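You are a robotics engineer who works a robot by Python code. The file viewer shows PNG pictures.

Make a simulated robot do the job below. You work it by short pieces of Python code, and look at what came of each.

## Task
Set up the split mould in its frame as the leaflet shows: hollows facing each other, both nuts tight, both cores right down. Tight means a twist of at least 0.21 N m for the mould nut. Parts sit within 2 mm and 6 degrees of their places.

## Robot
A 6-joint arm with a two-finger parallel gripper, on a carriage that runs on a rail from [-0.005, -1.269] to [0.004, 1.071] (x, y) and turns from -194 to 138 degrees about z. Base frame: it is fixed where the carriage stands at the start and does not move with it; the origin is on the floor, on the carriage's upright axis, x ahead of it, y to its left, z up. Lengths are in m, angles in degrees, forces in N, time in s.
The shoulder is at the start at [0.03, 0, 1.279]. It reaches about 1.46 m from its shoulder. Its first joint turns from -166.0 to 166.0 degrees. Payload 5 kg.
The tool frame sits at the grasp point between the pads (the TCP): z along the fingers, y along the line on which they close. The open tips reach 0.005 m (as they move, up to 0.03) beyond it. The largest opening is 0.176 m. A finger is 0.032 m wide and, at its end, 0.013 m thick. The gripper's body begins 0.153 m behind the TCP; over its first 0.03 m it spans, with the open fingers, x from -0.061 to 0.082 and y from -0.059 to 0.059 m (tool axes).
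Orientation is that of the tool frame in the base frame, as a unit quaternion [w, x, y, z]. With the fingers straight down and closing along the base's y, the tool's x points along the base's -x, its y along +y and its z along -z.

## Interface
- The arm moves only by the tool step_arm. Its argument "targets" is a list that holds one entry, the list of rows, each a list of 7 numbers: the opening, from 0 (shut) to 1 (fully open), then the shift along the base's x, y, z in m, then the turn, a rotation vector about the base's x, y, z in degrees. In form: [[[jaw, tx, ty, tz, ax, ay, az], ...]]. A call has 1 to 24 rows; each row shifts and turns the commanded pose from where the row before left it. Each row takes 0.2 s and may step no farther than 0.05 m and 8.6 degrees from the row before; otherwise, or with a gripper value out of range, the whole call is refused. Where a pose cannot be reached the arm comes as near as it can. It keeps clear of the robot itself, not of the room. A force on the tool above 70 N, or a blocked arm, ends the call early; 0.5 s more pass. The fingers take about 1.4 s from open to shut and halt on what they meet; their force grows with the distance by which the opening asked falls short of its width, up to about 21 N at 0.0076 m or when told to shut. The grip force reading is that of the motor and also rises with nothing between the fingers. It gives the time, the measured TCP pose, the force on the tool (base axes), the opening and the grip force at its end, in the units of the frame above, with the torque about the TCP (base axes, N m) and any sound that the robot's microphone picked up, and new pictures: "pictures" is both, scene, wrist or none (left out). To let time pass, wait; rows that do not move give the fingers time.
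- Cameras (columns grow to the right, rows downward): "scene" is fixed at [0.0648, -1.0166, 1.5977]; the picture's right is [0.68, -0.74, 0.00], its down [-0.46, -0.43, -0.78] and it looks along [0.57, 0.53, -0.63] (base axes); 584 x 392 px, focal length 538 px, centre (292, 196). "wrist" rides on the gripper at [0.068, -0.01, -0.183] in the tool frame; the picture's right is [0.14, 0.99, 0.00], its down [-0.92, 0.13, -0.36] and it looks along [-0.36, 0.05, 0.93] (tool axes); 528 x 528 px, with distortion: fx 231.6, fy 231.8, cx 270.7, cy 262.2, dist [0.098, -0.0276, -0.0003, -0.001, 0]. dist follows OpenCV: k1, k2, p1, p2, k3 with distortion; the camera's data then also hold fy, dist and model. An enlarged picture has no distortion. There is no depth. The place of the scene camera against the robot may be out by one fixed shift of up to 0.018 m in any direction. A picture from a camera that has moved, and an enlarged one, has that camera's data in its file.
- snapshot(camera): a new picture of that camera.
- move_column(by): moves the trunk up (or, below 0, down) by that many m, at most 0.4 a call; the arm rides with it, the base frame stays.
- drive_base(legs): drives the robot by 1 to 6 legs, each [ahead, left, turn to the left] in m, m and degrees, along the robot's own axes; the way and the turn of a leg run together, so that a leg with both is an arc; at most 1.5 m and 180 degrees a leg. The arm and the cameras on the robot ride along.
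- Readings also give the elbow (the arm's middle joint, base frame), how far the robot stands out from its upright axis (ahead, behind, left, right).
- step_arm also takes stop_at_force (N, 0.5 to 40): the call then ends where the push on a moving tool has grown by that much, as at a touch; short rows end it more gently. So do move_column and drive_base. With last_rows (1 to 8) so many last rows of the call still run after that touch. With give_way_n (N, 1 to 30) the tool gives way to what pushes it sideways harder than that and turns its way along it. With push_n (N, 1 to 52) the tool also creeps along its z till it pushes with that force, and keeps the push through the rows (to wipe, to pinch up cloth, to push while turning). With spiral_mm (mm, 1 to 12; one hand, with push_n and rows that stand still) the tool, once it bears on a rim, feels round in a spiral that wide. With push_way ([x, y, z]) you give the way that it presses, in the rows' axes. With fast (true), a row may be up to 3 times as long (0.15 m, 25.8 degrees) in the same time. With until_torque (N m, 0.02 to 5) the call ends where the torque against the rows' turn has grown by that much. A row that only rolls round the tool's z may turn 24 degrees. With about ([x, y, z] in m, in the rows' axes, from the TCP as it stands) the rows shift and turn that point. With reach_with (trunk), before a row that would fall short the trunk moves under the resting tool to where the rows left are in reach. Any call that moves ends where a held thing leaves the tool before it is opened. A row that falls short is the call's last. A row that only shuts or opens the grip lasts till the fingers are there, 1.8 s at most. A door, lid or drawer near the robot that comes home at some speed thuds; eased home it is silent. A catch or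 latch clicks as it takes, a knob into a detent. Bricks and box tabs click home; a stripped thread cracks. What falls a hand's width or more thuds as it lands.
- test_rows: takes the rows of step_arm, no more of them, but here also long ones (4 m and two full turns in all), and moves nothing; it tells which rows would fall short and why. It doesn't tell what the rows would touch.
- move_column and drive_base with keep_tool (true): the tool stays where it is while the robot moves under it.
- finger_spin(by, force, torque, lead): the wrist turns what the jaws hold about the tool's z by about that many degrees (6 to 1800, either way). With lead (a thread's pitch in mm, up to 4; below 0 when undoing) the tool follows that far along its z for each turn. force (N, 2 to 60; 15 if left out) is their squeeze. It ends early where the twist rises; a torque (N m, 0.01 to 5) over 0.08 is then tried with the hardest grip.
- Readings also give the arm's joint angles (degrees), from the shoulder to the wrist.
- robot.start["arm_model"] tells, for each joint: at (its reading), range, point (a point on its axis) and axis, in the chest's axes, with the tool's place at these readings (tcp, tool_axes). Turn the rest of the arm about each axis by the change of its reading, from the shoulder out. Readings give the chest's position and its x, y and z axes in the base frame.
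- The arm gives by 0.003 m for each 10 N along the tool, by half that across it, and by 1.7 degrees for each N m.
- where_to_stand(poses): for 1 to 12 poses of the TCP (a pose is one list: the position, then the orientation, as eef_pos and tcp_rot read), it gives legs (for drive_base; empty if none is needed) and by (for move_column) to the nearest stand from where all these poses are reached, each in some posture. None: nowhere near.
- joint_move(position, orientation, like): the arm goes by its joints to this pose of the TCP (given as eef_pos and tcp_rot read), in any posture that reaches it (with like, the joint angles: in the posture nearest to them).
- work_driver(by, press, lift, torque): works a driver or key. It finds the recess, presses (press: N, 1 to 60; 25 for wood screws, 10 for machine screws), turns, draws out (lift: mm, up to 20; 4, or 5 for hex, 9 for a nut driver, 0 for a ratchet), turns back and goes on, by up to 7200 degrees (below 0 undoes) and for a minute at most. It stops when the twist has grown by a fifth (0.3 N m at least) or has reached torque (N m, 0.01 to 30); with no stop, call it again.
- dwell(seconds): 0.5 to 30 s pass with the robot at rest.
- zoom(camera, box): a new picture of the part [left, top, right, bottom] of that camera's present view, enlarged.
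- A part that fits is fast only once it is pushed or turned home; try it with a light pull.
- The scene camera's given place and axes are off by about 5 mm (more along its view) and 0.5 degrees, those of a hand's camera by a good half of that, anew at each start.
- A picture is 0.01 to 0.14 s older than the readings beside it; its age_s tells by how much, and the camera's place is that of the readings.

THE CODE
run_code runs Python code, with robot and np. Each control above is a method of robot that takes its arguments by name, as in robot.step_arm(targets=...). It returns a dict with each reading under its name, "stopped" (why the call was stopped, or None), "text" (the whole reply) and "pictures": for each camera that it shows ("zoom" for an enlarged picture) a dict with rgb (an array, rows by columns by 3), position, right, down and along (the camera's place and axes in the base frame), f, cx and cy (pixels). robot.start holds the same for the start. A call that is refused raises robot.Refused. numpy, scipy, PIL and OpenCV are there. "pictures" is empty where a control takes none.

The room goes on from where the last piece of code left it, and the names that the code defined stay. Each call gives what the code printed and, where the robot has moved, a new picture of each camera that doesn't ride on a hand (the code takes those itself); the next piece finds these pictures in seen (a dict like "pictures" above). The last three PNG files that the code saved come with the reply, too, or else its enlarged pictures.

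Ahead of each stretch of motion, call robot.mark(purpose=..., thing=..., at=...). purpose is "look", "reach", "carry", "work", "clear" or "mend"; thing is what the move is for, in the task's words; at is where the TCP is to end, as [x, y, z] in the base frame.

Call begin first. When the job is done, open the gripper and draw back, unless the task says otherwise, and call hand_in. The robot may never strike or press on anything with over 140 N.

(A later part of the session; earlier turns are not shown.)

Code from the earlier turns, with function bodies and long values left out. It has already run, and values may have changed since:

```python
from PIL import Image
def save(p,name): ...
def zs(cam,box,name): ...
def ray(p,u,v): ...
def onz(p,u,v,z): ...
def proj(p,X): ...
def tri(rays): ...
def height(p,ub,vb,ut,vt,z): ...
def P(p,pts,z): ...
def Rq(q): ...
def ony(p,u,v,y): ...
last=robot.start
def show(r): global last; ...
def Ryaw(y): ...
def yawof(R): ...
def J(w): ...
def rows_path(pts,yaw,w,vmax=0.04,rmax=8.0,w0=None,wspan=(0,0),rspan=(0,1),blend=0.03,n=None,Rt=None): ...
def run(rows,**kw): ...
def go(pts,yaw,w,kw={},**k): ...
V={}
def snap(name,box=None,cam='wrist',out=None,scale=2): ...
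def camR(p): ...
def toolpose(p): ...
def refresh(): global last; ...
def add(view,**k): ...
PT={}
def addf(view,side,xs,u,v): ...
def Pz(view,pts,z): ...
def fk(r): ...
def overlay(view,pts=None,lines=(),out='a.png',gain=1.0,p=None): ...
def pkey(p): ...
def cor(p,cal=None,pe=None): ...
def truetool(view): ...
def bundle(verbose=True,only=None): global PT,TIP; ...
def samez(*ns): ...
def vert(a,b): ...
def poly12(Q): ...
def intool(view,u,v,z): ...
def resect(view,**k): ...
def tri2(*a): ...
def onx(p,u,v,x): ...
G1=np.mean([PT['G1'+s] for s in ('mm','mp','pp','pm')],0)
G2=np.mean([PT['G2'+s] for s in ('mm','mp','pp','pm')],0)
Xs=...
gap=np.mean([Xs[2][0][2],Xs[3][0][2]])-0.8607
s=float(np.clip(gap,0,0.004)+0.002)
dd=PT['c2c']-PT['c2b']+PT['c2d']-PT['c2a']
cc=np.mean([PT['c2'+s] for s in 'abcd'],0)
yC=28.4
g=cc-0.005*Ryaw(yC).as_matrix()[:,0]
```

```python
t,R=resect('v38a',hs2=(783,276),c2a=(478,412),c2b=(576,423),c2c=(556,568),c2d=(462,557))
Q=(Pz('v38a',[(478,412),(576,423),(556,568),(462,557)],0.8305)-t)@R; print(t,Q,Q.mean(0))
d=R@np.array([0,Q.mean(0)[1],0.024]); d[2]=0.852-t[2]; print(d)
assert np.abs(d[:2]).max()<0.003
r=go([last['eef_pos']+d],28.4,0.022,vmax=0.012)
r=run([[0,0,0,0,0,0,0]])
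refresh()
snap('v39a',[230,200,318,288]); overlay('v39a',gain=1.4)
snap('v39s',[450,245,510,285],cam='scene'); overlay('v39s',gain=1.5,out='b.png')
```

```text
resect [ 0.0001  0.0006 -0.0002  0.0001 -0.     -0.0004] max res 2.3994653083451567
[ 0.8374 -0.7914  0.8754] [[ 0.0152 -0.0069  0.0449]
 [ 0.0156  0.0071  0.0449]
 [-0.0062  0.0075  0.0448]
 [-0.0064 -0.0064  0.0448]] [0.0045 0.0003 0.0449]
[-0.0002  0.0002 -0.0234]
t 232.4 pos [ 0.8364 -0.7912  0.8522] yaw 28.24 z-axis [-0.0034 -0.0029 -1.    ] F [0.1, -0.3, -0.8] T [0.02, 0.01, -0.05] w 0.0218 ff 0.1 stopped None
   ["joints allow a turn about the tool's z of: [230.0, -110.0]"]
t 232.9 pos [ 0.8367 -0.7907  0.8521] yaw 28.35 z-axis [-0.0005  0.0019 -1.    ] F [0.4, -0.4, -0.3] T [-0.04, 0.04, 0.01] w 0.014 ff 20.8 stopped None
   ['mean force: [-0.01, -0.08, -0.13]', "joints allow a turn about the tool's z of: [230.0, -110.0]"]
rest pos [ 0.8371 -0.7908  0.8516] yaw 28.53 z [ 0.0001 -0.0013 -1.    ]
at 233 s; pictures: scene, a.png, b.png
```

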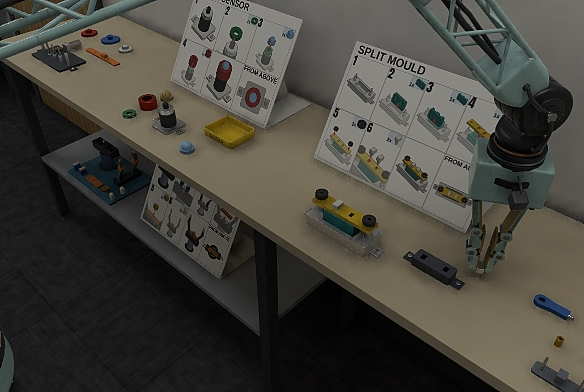

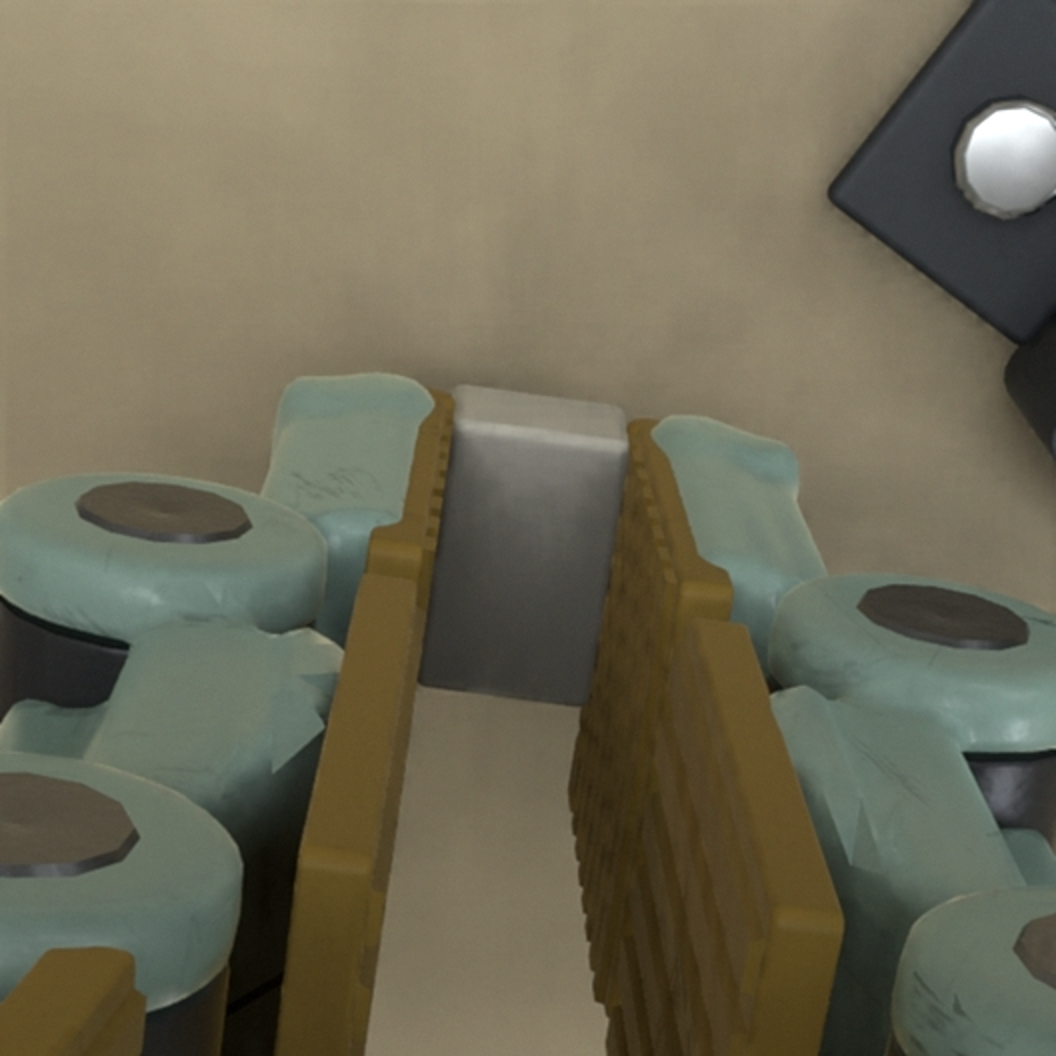

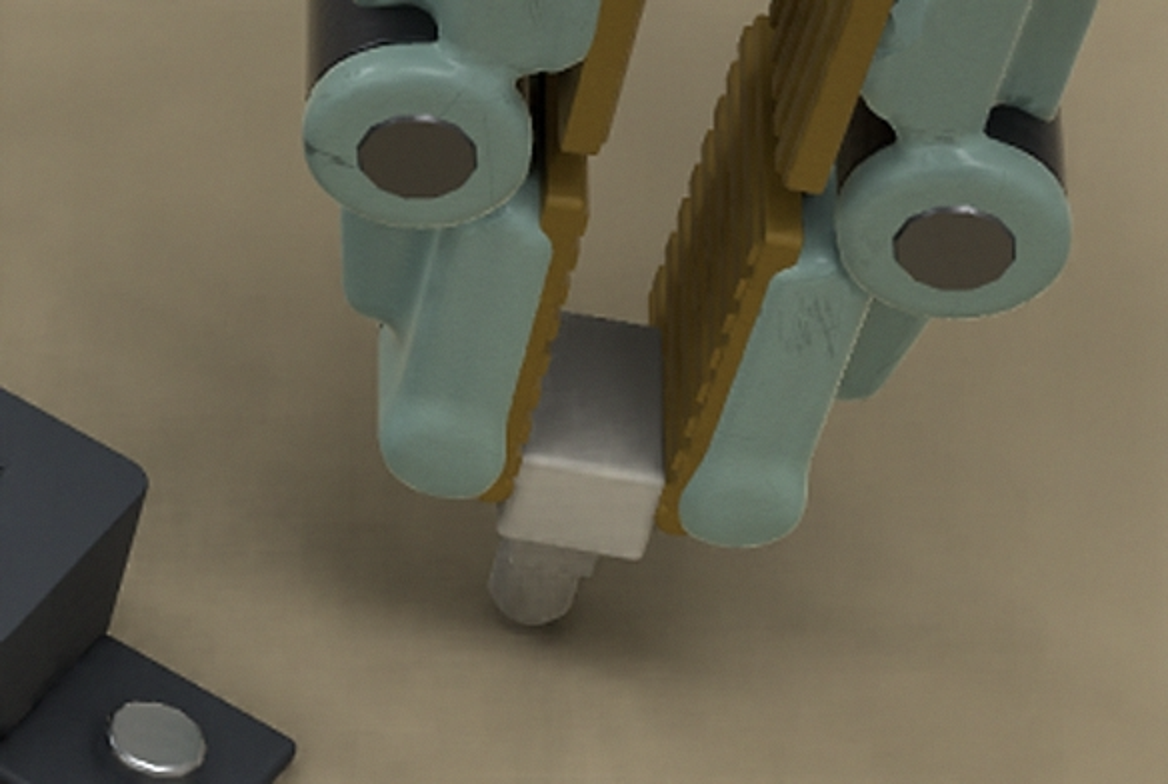

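```python
c2uv=[(449,417),(629,442),(595,708),(415,685)]
ct=np.mean([intool('v39a',u,v,0.0212) for u,v in c2uv],0); print(ct)
tg=G2-Ryaw(-0.1).as_matrix()@np.r_[ct[:2],0]
robot.mark(purpose='carry',thing='second core',at=[tg[0],tg[1],0.894])
r=go([[0.837,-0.791,0.95],[tg[0],tg[1]-0.001,0.95],[tg[0],tg[1]-0.001,0.917]],0,0,vmax=0.038,blend=0.03,rspan=(0.2,0.85))
refresh()
snap('v40s',[318,186,388,236],cam='scene'); overlay('v40s',gain=1.5,out='a.png')
snap('v40b',[220,190,330,300]); overlay('v40b',gain=1.3,out='b.png')
```

```text
[ 0.0045 -0.      0.0212]
t 235.7 pos [ 0.7566 -0.5428  0.9176] yaw -0.12 z-axis [-0.002  0.008 -1.   ] F [-0.3, 0.1, -0.8] T [0.01, 0.0, -0.01] w 0.014 ff 20.3 stopped None
   ["joints allow a turn about the tool's z of: [190.0, -150.0]"]
rest pos [ 0.758  -0.5419  0.9182] yaw -0.05 z [-0.0009  0.0081 -1.    ]
at 236 s; pictures: scene, a.png, b.png
```

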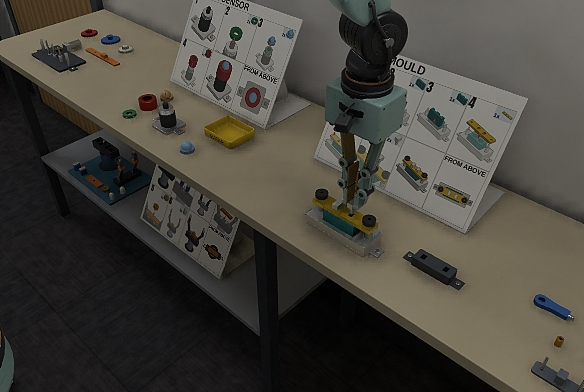

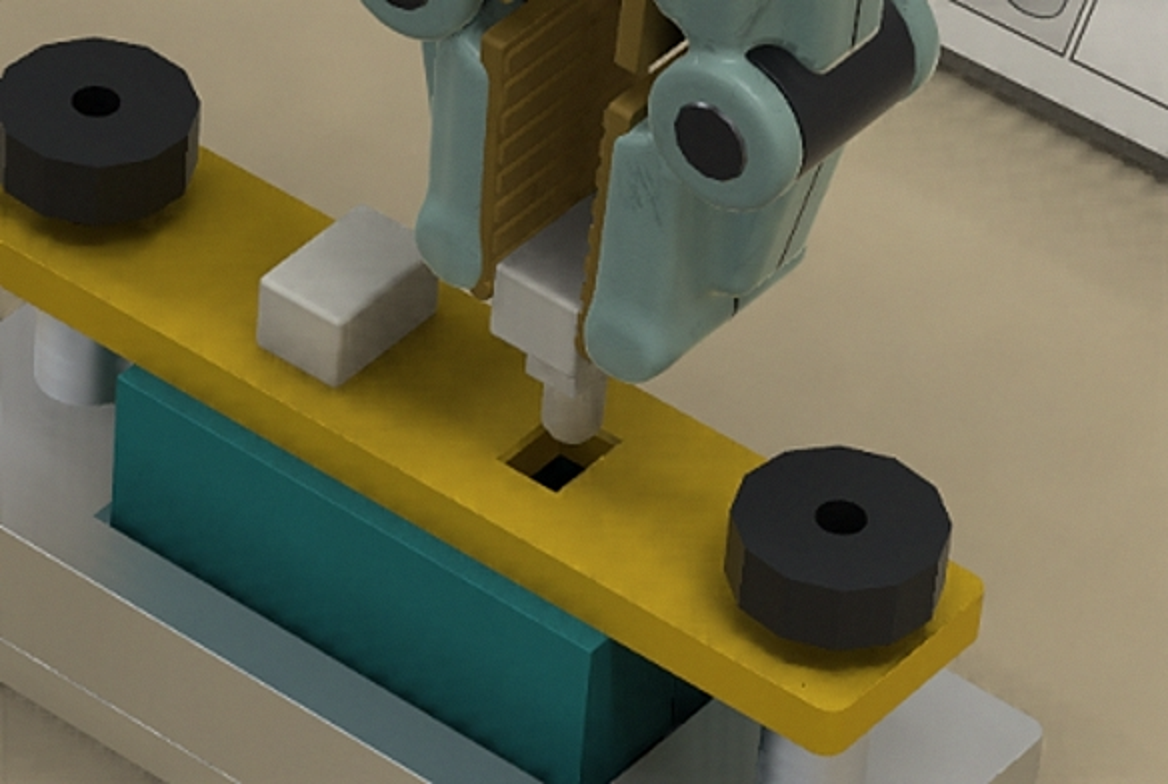

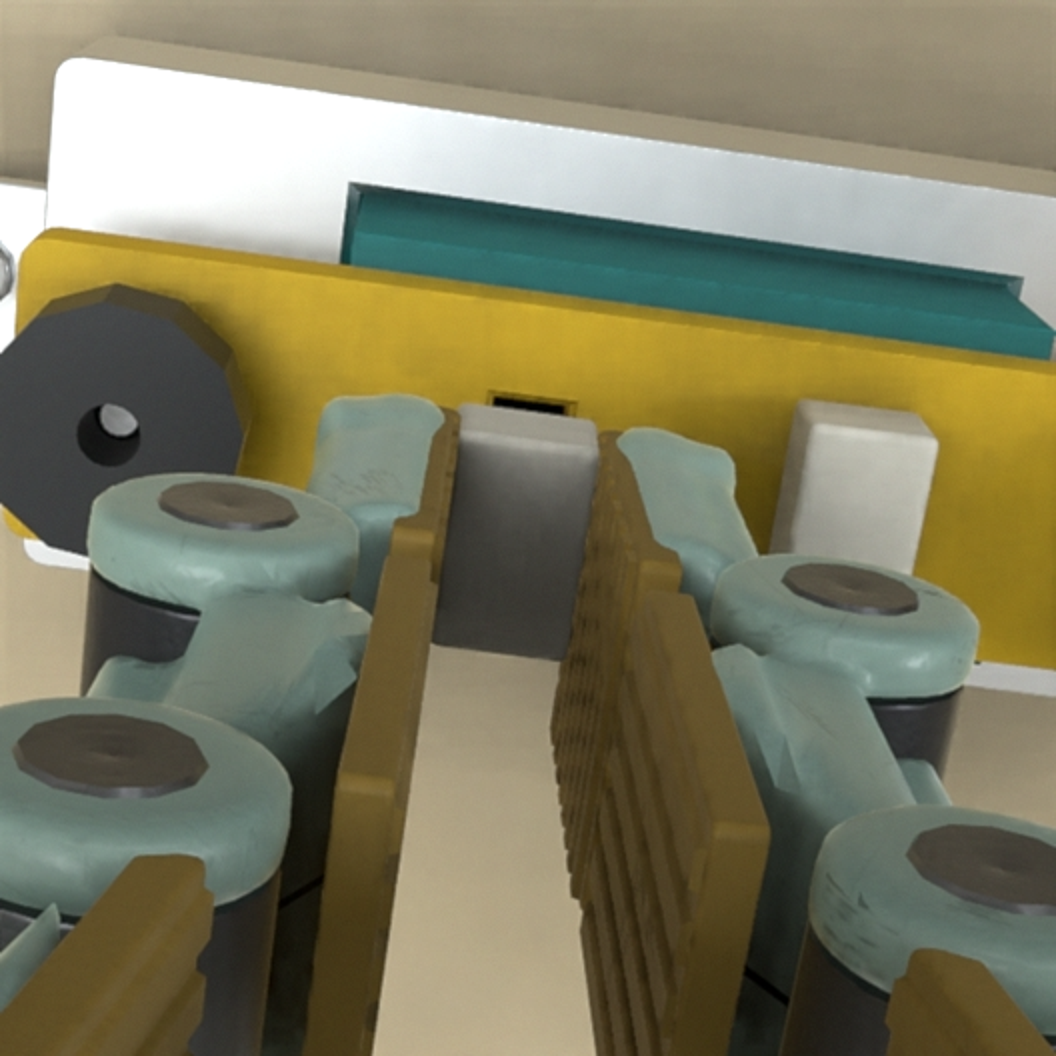

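```python
t,R=resect('v40b',p_mp=(1023,277),p_mm=(349,182),sm=(116,419),M_mm=(352,228),M_mp=(1054,333))
print(tri2(('v40b',598,453),('v40s',495,267)))
c=t+R@ct; e=Pz('v40b',[(488,390),(579,401)],0.8607).mean(0); hole=e+[0.007,0,0]
d=hole-(c+R[:,2]*0.018); print(c,hole,G2,d)
assert np.abs(d[:2]).max()<0.003
rows=[[0,float(d[0]),float(d[1]*0.9),-0.002,-0.25,0,0]]+[[0,0,0,-0.002,0,0,0]]*10+[[0,0,0,-0.0015,0,0,0]]*6
r=run(rows,stop_at_force=8)
refresh()
snap('v41s',[318,186,388,236],cam='scene'); overlay('v41s',gain=1.5,out='a.png')
snap('v41b',[220,190,330,300]); overlay('v41b',gain=1.3,out='b.png')
```

```text
resect [-0.0003 -0.0004 -0.0009 -0.0002 -0.0002  0.0003] max res 3.9828775833439543
(array([ 0.7428, -0.5355,  0.8959]), [np.float64(7.609267476681645e-05), np.float64(7.609267476684653e-05)])
[ 0.7532 -0.5421  0.8961] [ 0.7536 -0.5402  0.8607] [ 0.7536 -0.5405  0.8607] [ 0.0004  0.0018 -0.0174]
t 239.3 pos [ 0.7572 -0.5384  0.8931] yaw -0.00 z-axis [ 0.    -0.006 -1.   ] F [-0.3, -1.5, -0.5] T [-0.02, 0.05, 0.02] w 0.014 ff 20.9 stopped stopped in row 16: the force on the tool changed by as much as was asked; the commanded pose now lies on the row's line, as far along as the tool got
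   ["joints allow a turn about the tool's z of: [190.0, -150.0]", "stopped in row 16: the force on the tool changed by as much as was asked; the commanded pose now lies on the row's line, as far along as the tool got"]
rest pos [ 0.7582 -0.5408  0.8937] yaw -0.07 z [-0.0018 -0.0061 -1.    ]
at 239 s; pictures: scene, a.png, b.png
```

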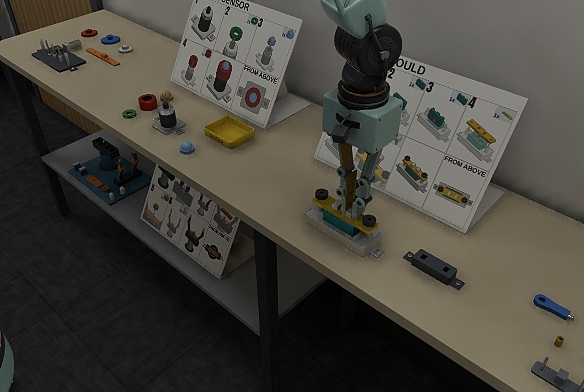

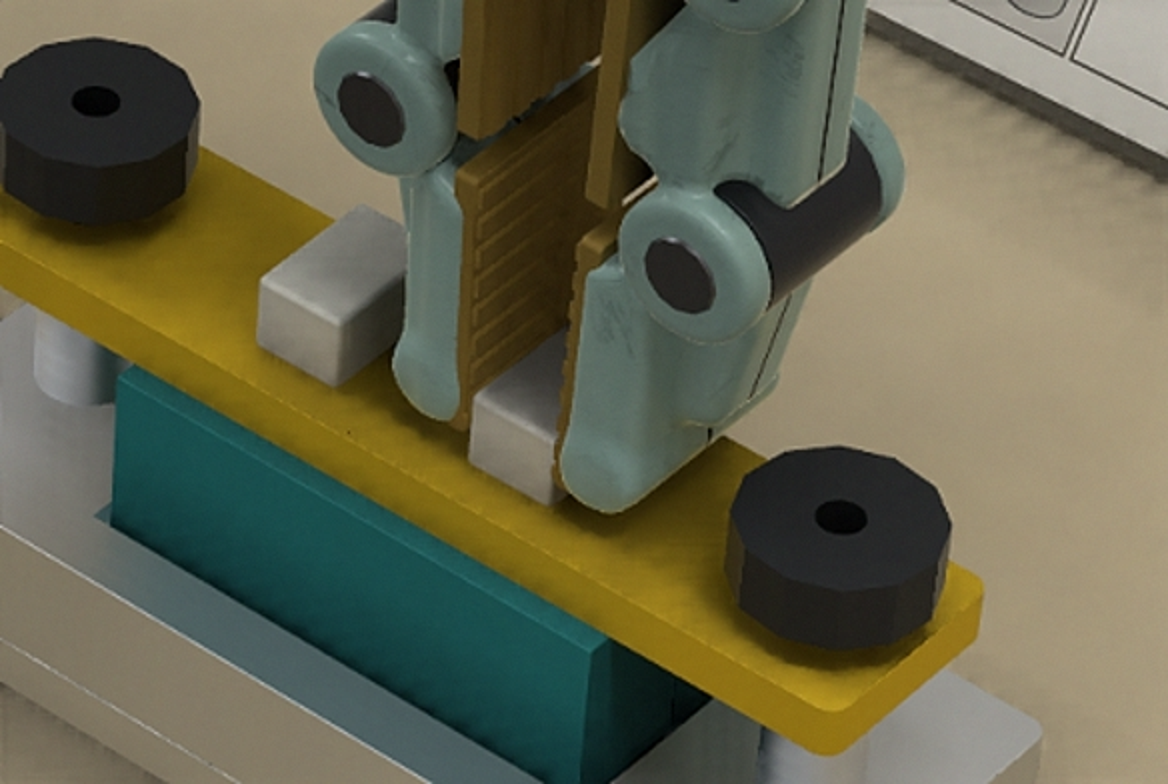

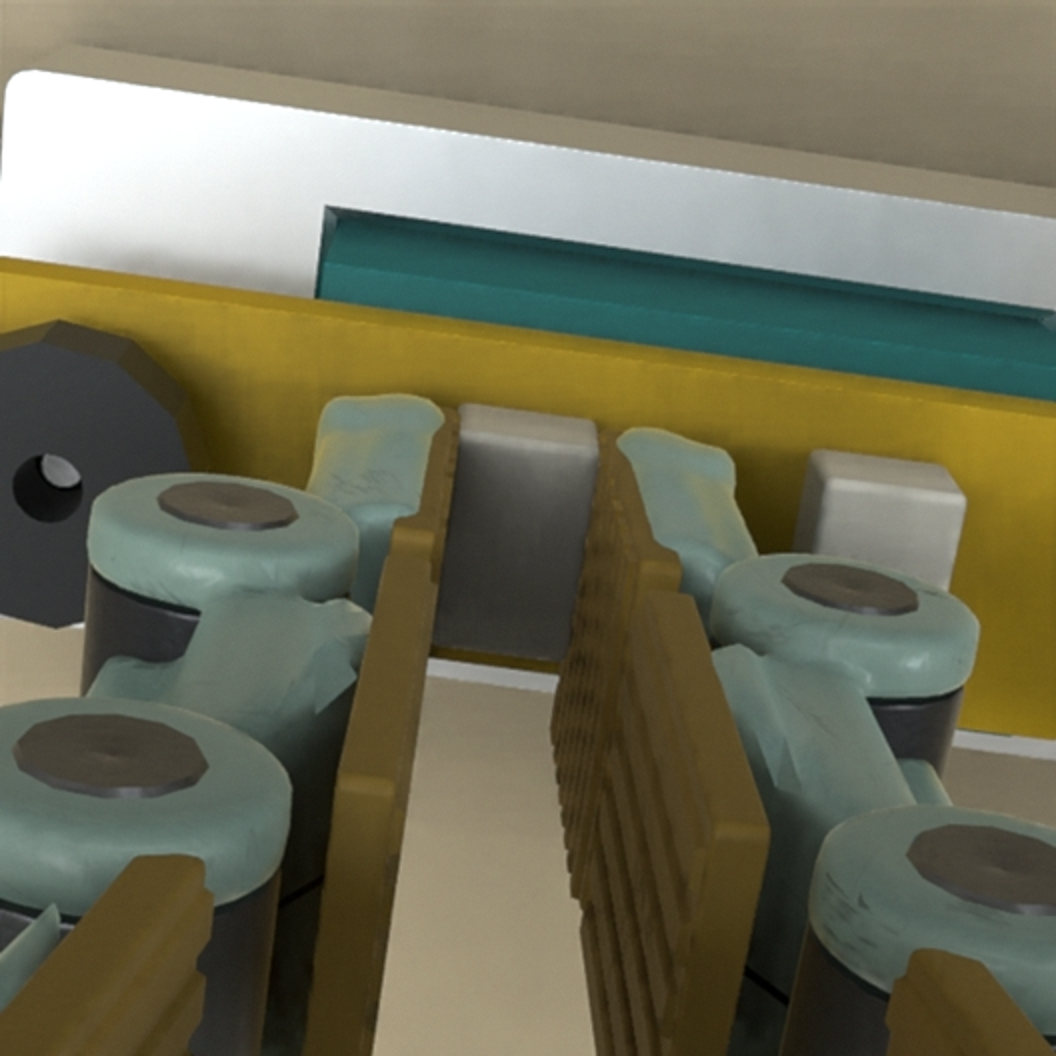

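```python
t,R=resect('v41b',p_mm=(325,205),sm=(58,469),M_mm=(324,262))
Xa=tri2(('v41b',598,453),('v41s',472,399)); Xb=tri2(('v41b',966,498),('v41s',259,279)); print(Xa,Xb)
assert abs(Xa[0][2]-Xb[0][2])<0.0008
robot.mark(purpose='clear',thing='second core',at=[0.70,-0.53,1.0])
run([[J(0.021),0,0,0,0,0,0]])
r=go([[0.758,-0.5405,0.96],[0.70,-0.53,1.0]],0,0.12,w0=0.021,wspan=(0.3,1),vmax=0.025,blend=0.025)
refresh()
snap('v42s',[298,180,398,262],cam='scene'); overlay('v42s',gain=1.4,out='a.png')
snap('v42b',[200,200,340,340],out='b.png')
```

```text
resect [ 0.0006  0.0009 -0.0015  0.0001 -0.0003 -0.0001] max res 1.7212936213494838
(array([ 0.7433, -0.5334,  0.8722]), [np.float64(0.00023277073533477954), np.float64(0.0002327707353345363)]) (array([ 0.7427, -0.4983,  0.8729]), [np.float64(0.00027306003902301826), np.float64(0.000273060039022826)])
t 240.2 pos [ 0.7589 -0.5402  0.893 ] yaw -0.00 z-axis [ 0.002 -0.004 -1.   ] F [-0.2, 1.1, 0.1] T [-0.02, -0.02, -0.01] w 0.0211 ff 0.0 stopped None
   ['mean force: [-0.45, 0.1, 0.08]', "joints allow a turn about the tool's z of: [190.0, -150.0]"]
t 242.2 pos [ 0.6998 -0.5281  1.0001] yaw -0.11 z-axis [ 0.004 -0.002 -1.   ] F [0.8, -0.2, 0.0] T [-0.02, -0.01, 0.03] w 0.1198 ff 0.0 stopped None
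   ["joints allow a turn about the tool's z of: [190.0, -140.0]"]
rest pos [ 0.6997 -0.5296  0.9994] yaw 0.09 z [ 0.0033 -0.0038 -1.    ]
at 242 s; pictures: scene, a.png, b.png
```

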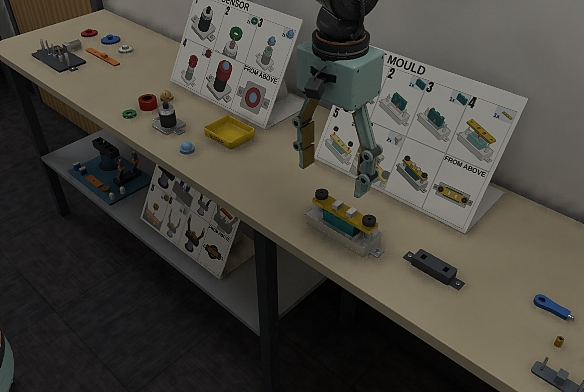

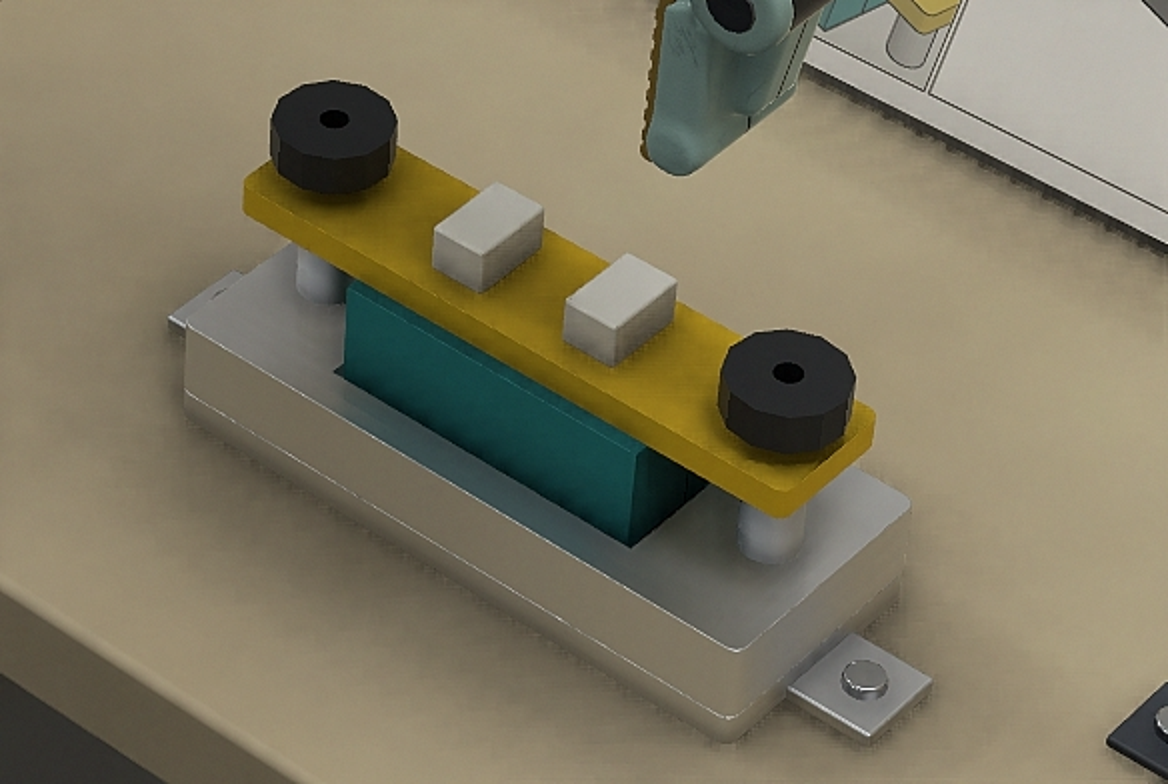

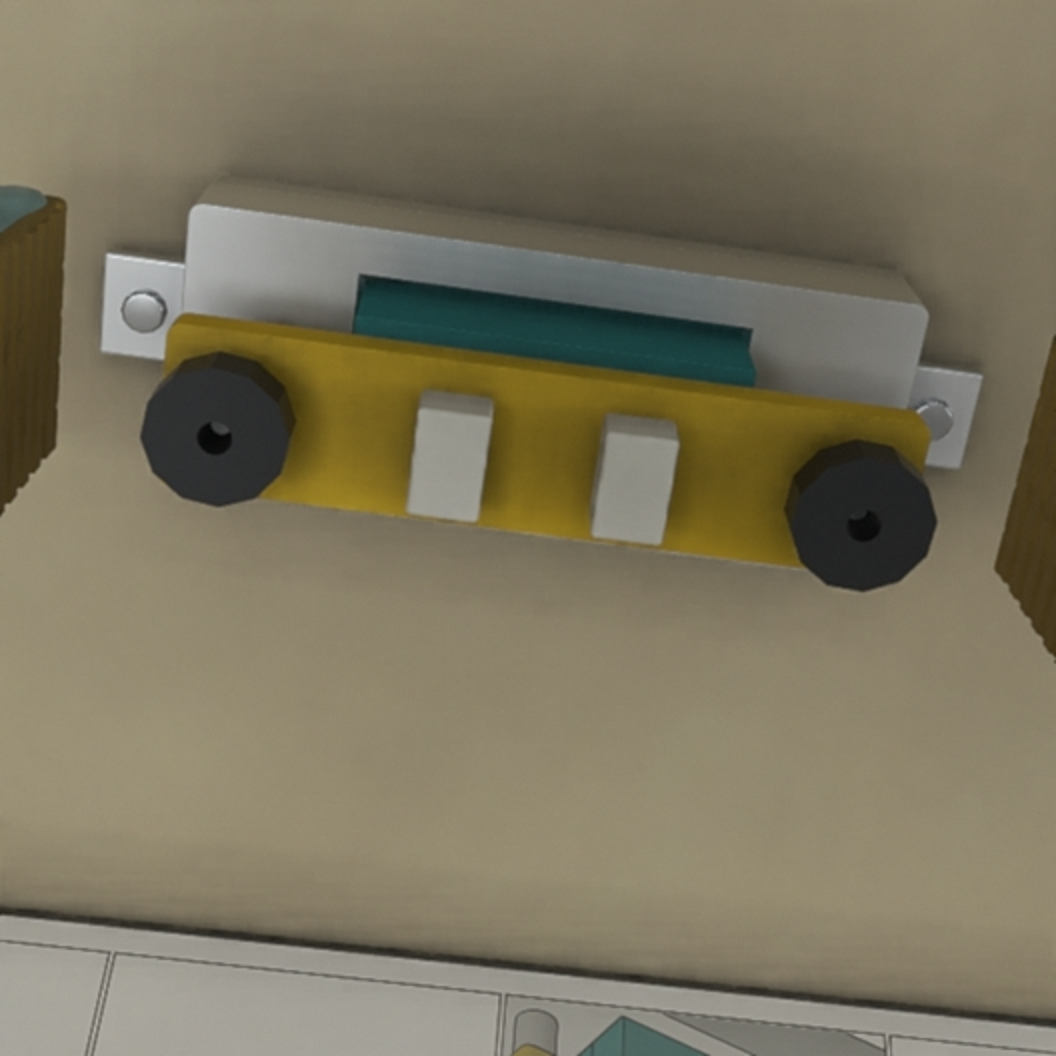

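```python
t,R=resect('v42b',p_mm=(358,274),p_mp=(753,329),M_mm=(354,318),M_mp=(755,371))
print('nut L',tri2(('v42b',864,525),('v42s',334,120))[0],PT['sp']); print('nut R',tri2(('v42b',214,438),('v42s',788,373))[0],PT['sm'])
print('core L',tri2(('v42b',635,486),('v42s',488,220))[0],G1); print('core R',tri2(('v42b',449,463),('v42s',621,292))[0],G2)
print('R flats',poly12(Pz('v42b',[(219,507),(183,498),(153,471),(141,434),(150,398)],0.8758)-0)[0][:0], [round(float(np.degrees(np.arctan2(*(q-PT['sm'])[1::-1]))%30),1) for q in Pz('v42b',[(219,507),(183,498),(153,471),(141,434),(150,398)],0.8758)])
p=snap('v43',[300,175,375,225],cam='scene')
a=np.hstack([V['v21s']['rgb'][90:220,100:240],p['rgb'][90:220,100:240]])
Image.fromarray(np.clip(a*2.5,0,255).astype(np.uint8)).resize((1120,520),Image.BICUBIC).save('a.png')
```

```text
resect [ 0.0007  0.0005  0.0002  0.0002 -0.0002 -0.0003] max res 1.0511477759177978
nut L [ 0.7533 -0.4606  0.8759] [ 0.7535 -0.4605  0.8679]
nut R [ 0.753  -0.5843  0.8759] [ 0.7531 -0.5845  0.8679]
core L [ 0.753  -0.5046  0.8722] [ 0.7537 -0.5047  0.8607]
core R [ 0.7534 -0.5404  0.8722] [ 0.7536 -0.5405  0.8607]
R flats [] [8.7, 9.5, 7.1, 4.3, 2.4]
at 242 s; pictures: a.png
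```

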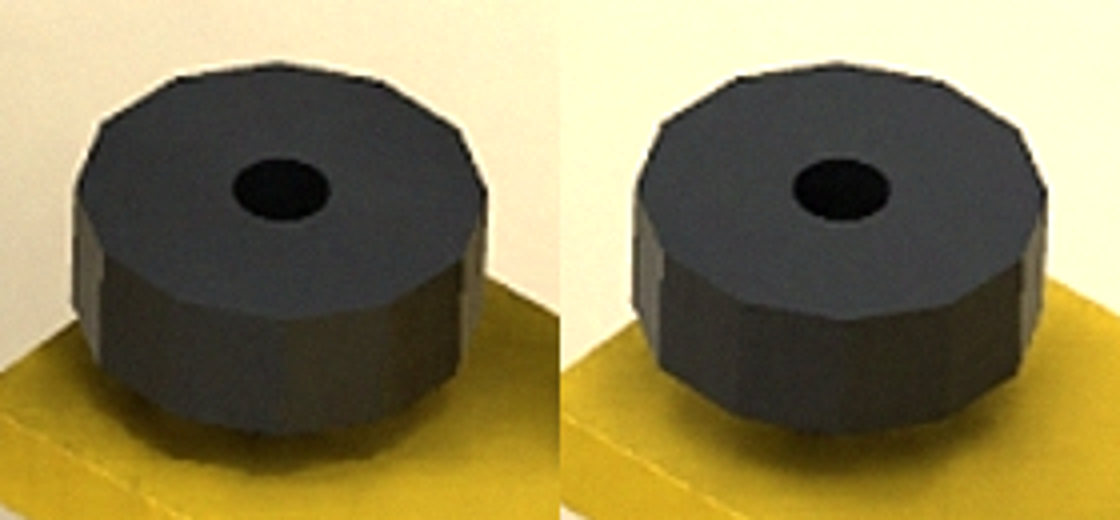

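Request:
hand_in()

```text
Handed in.
```

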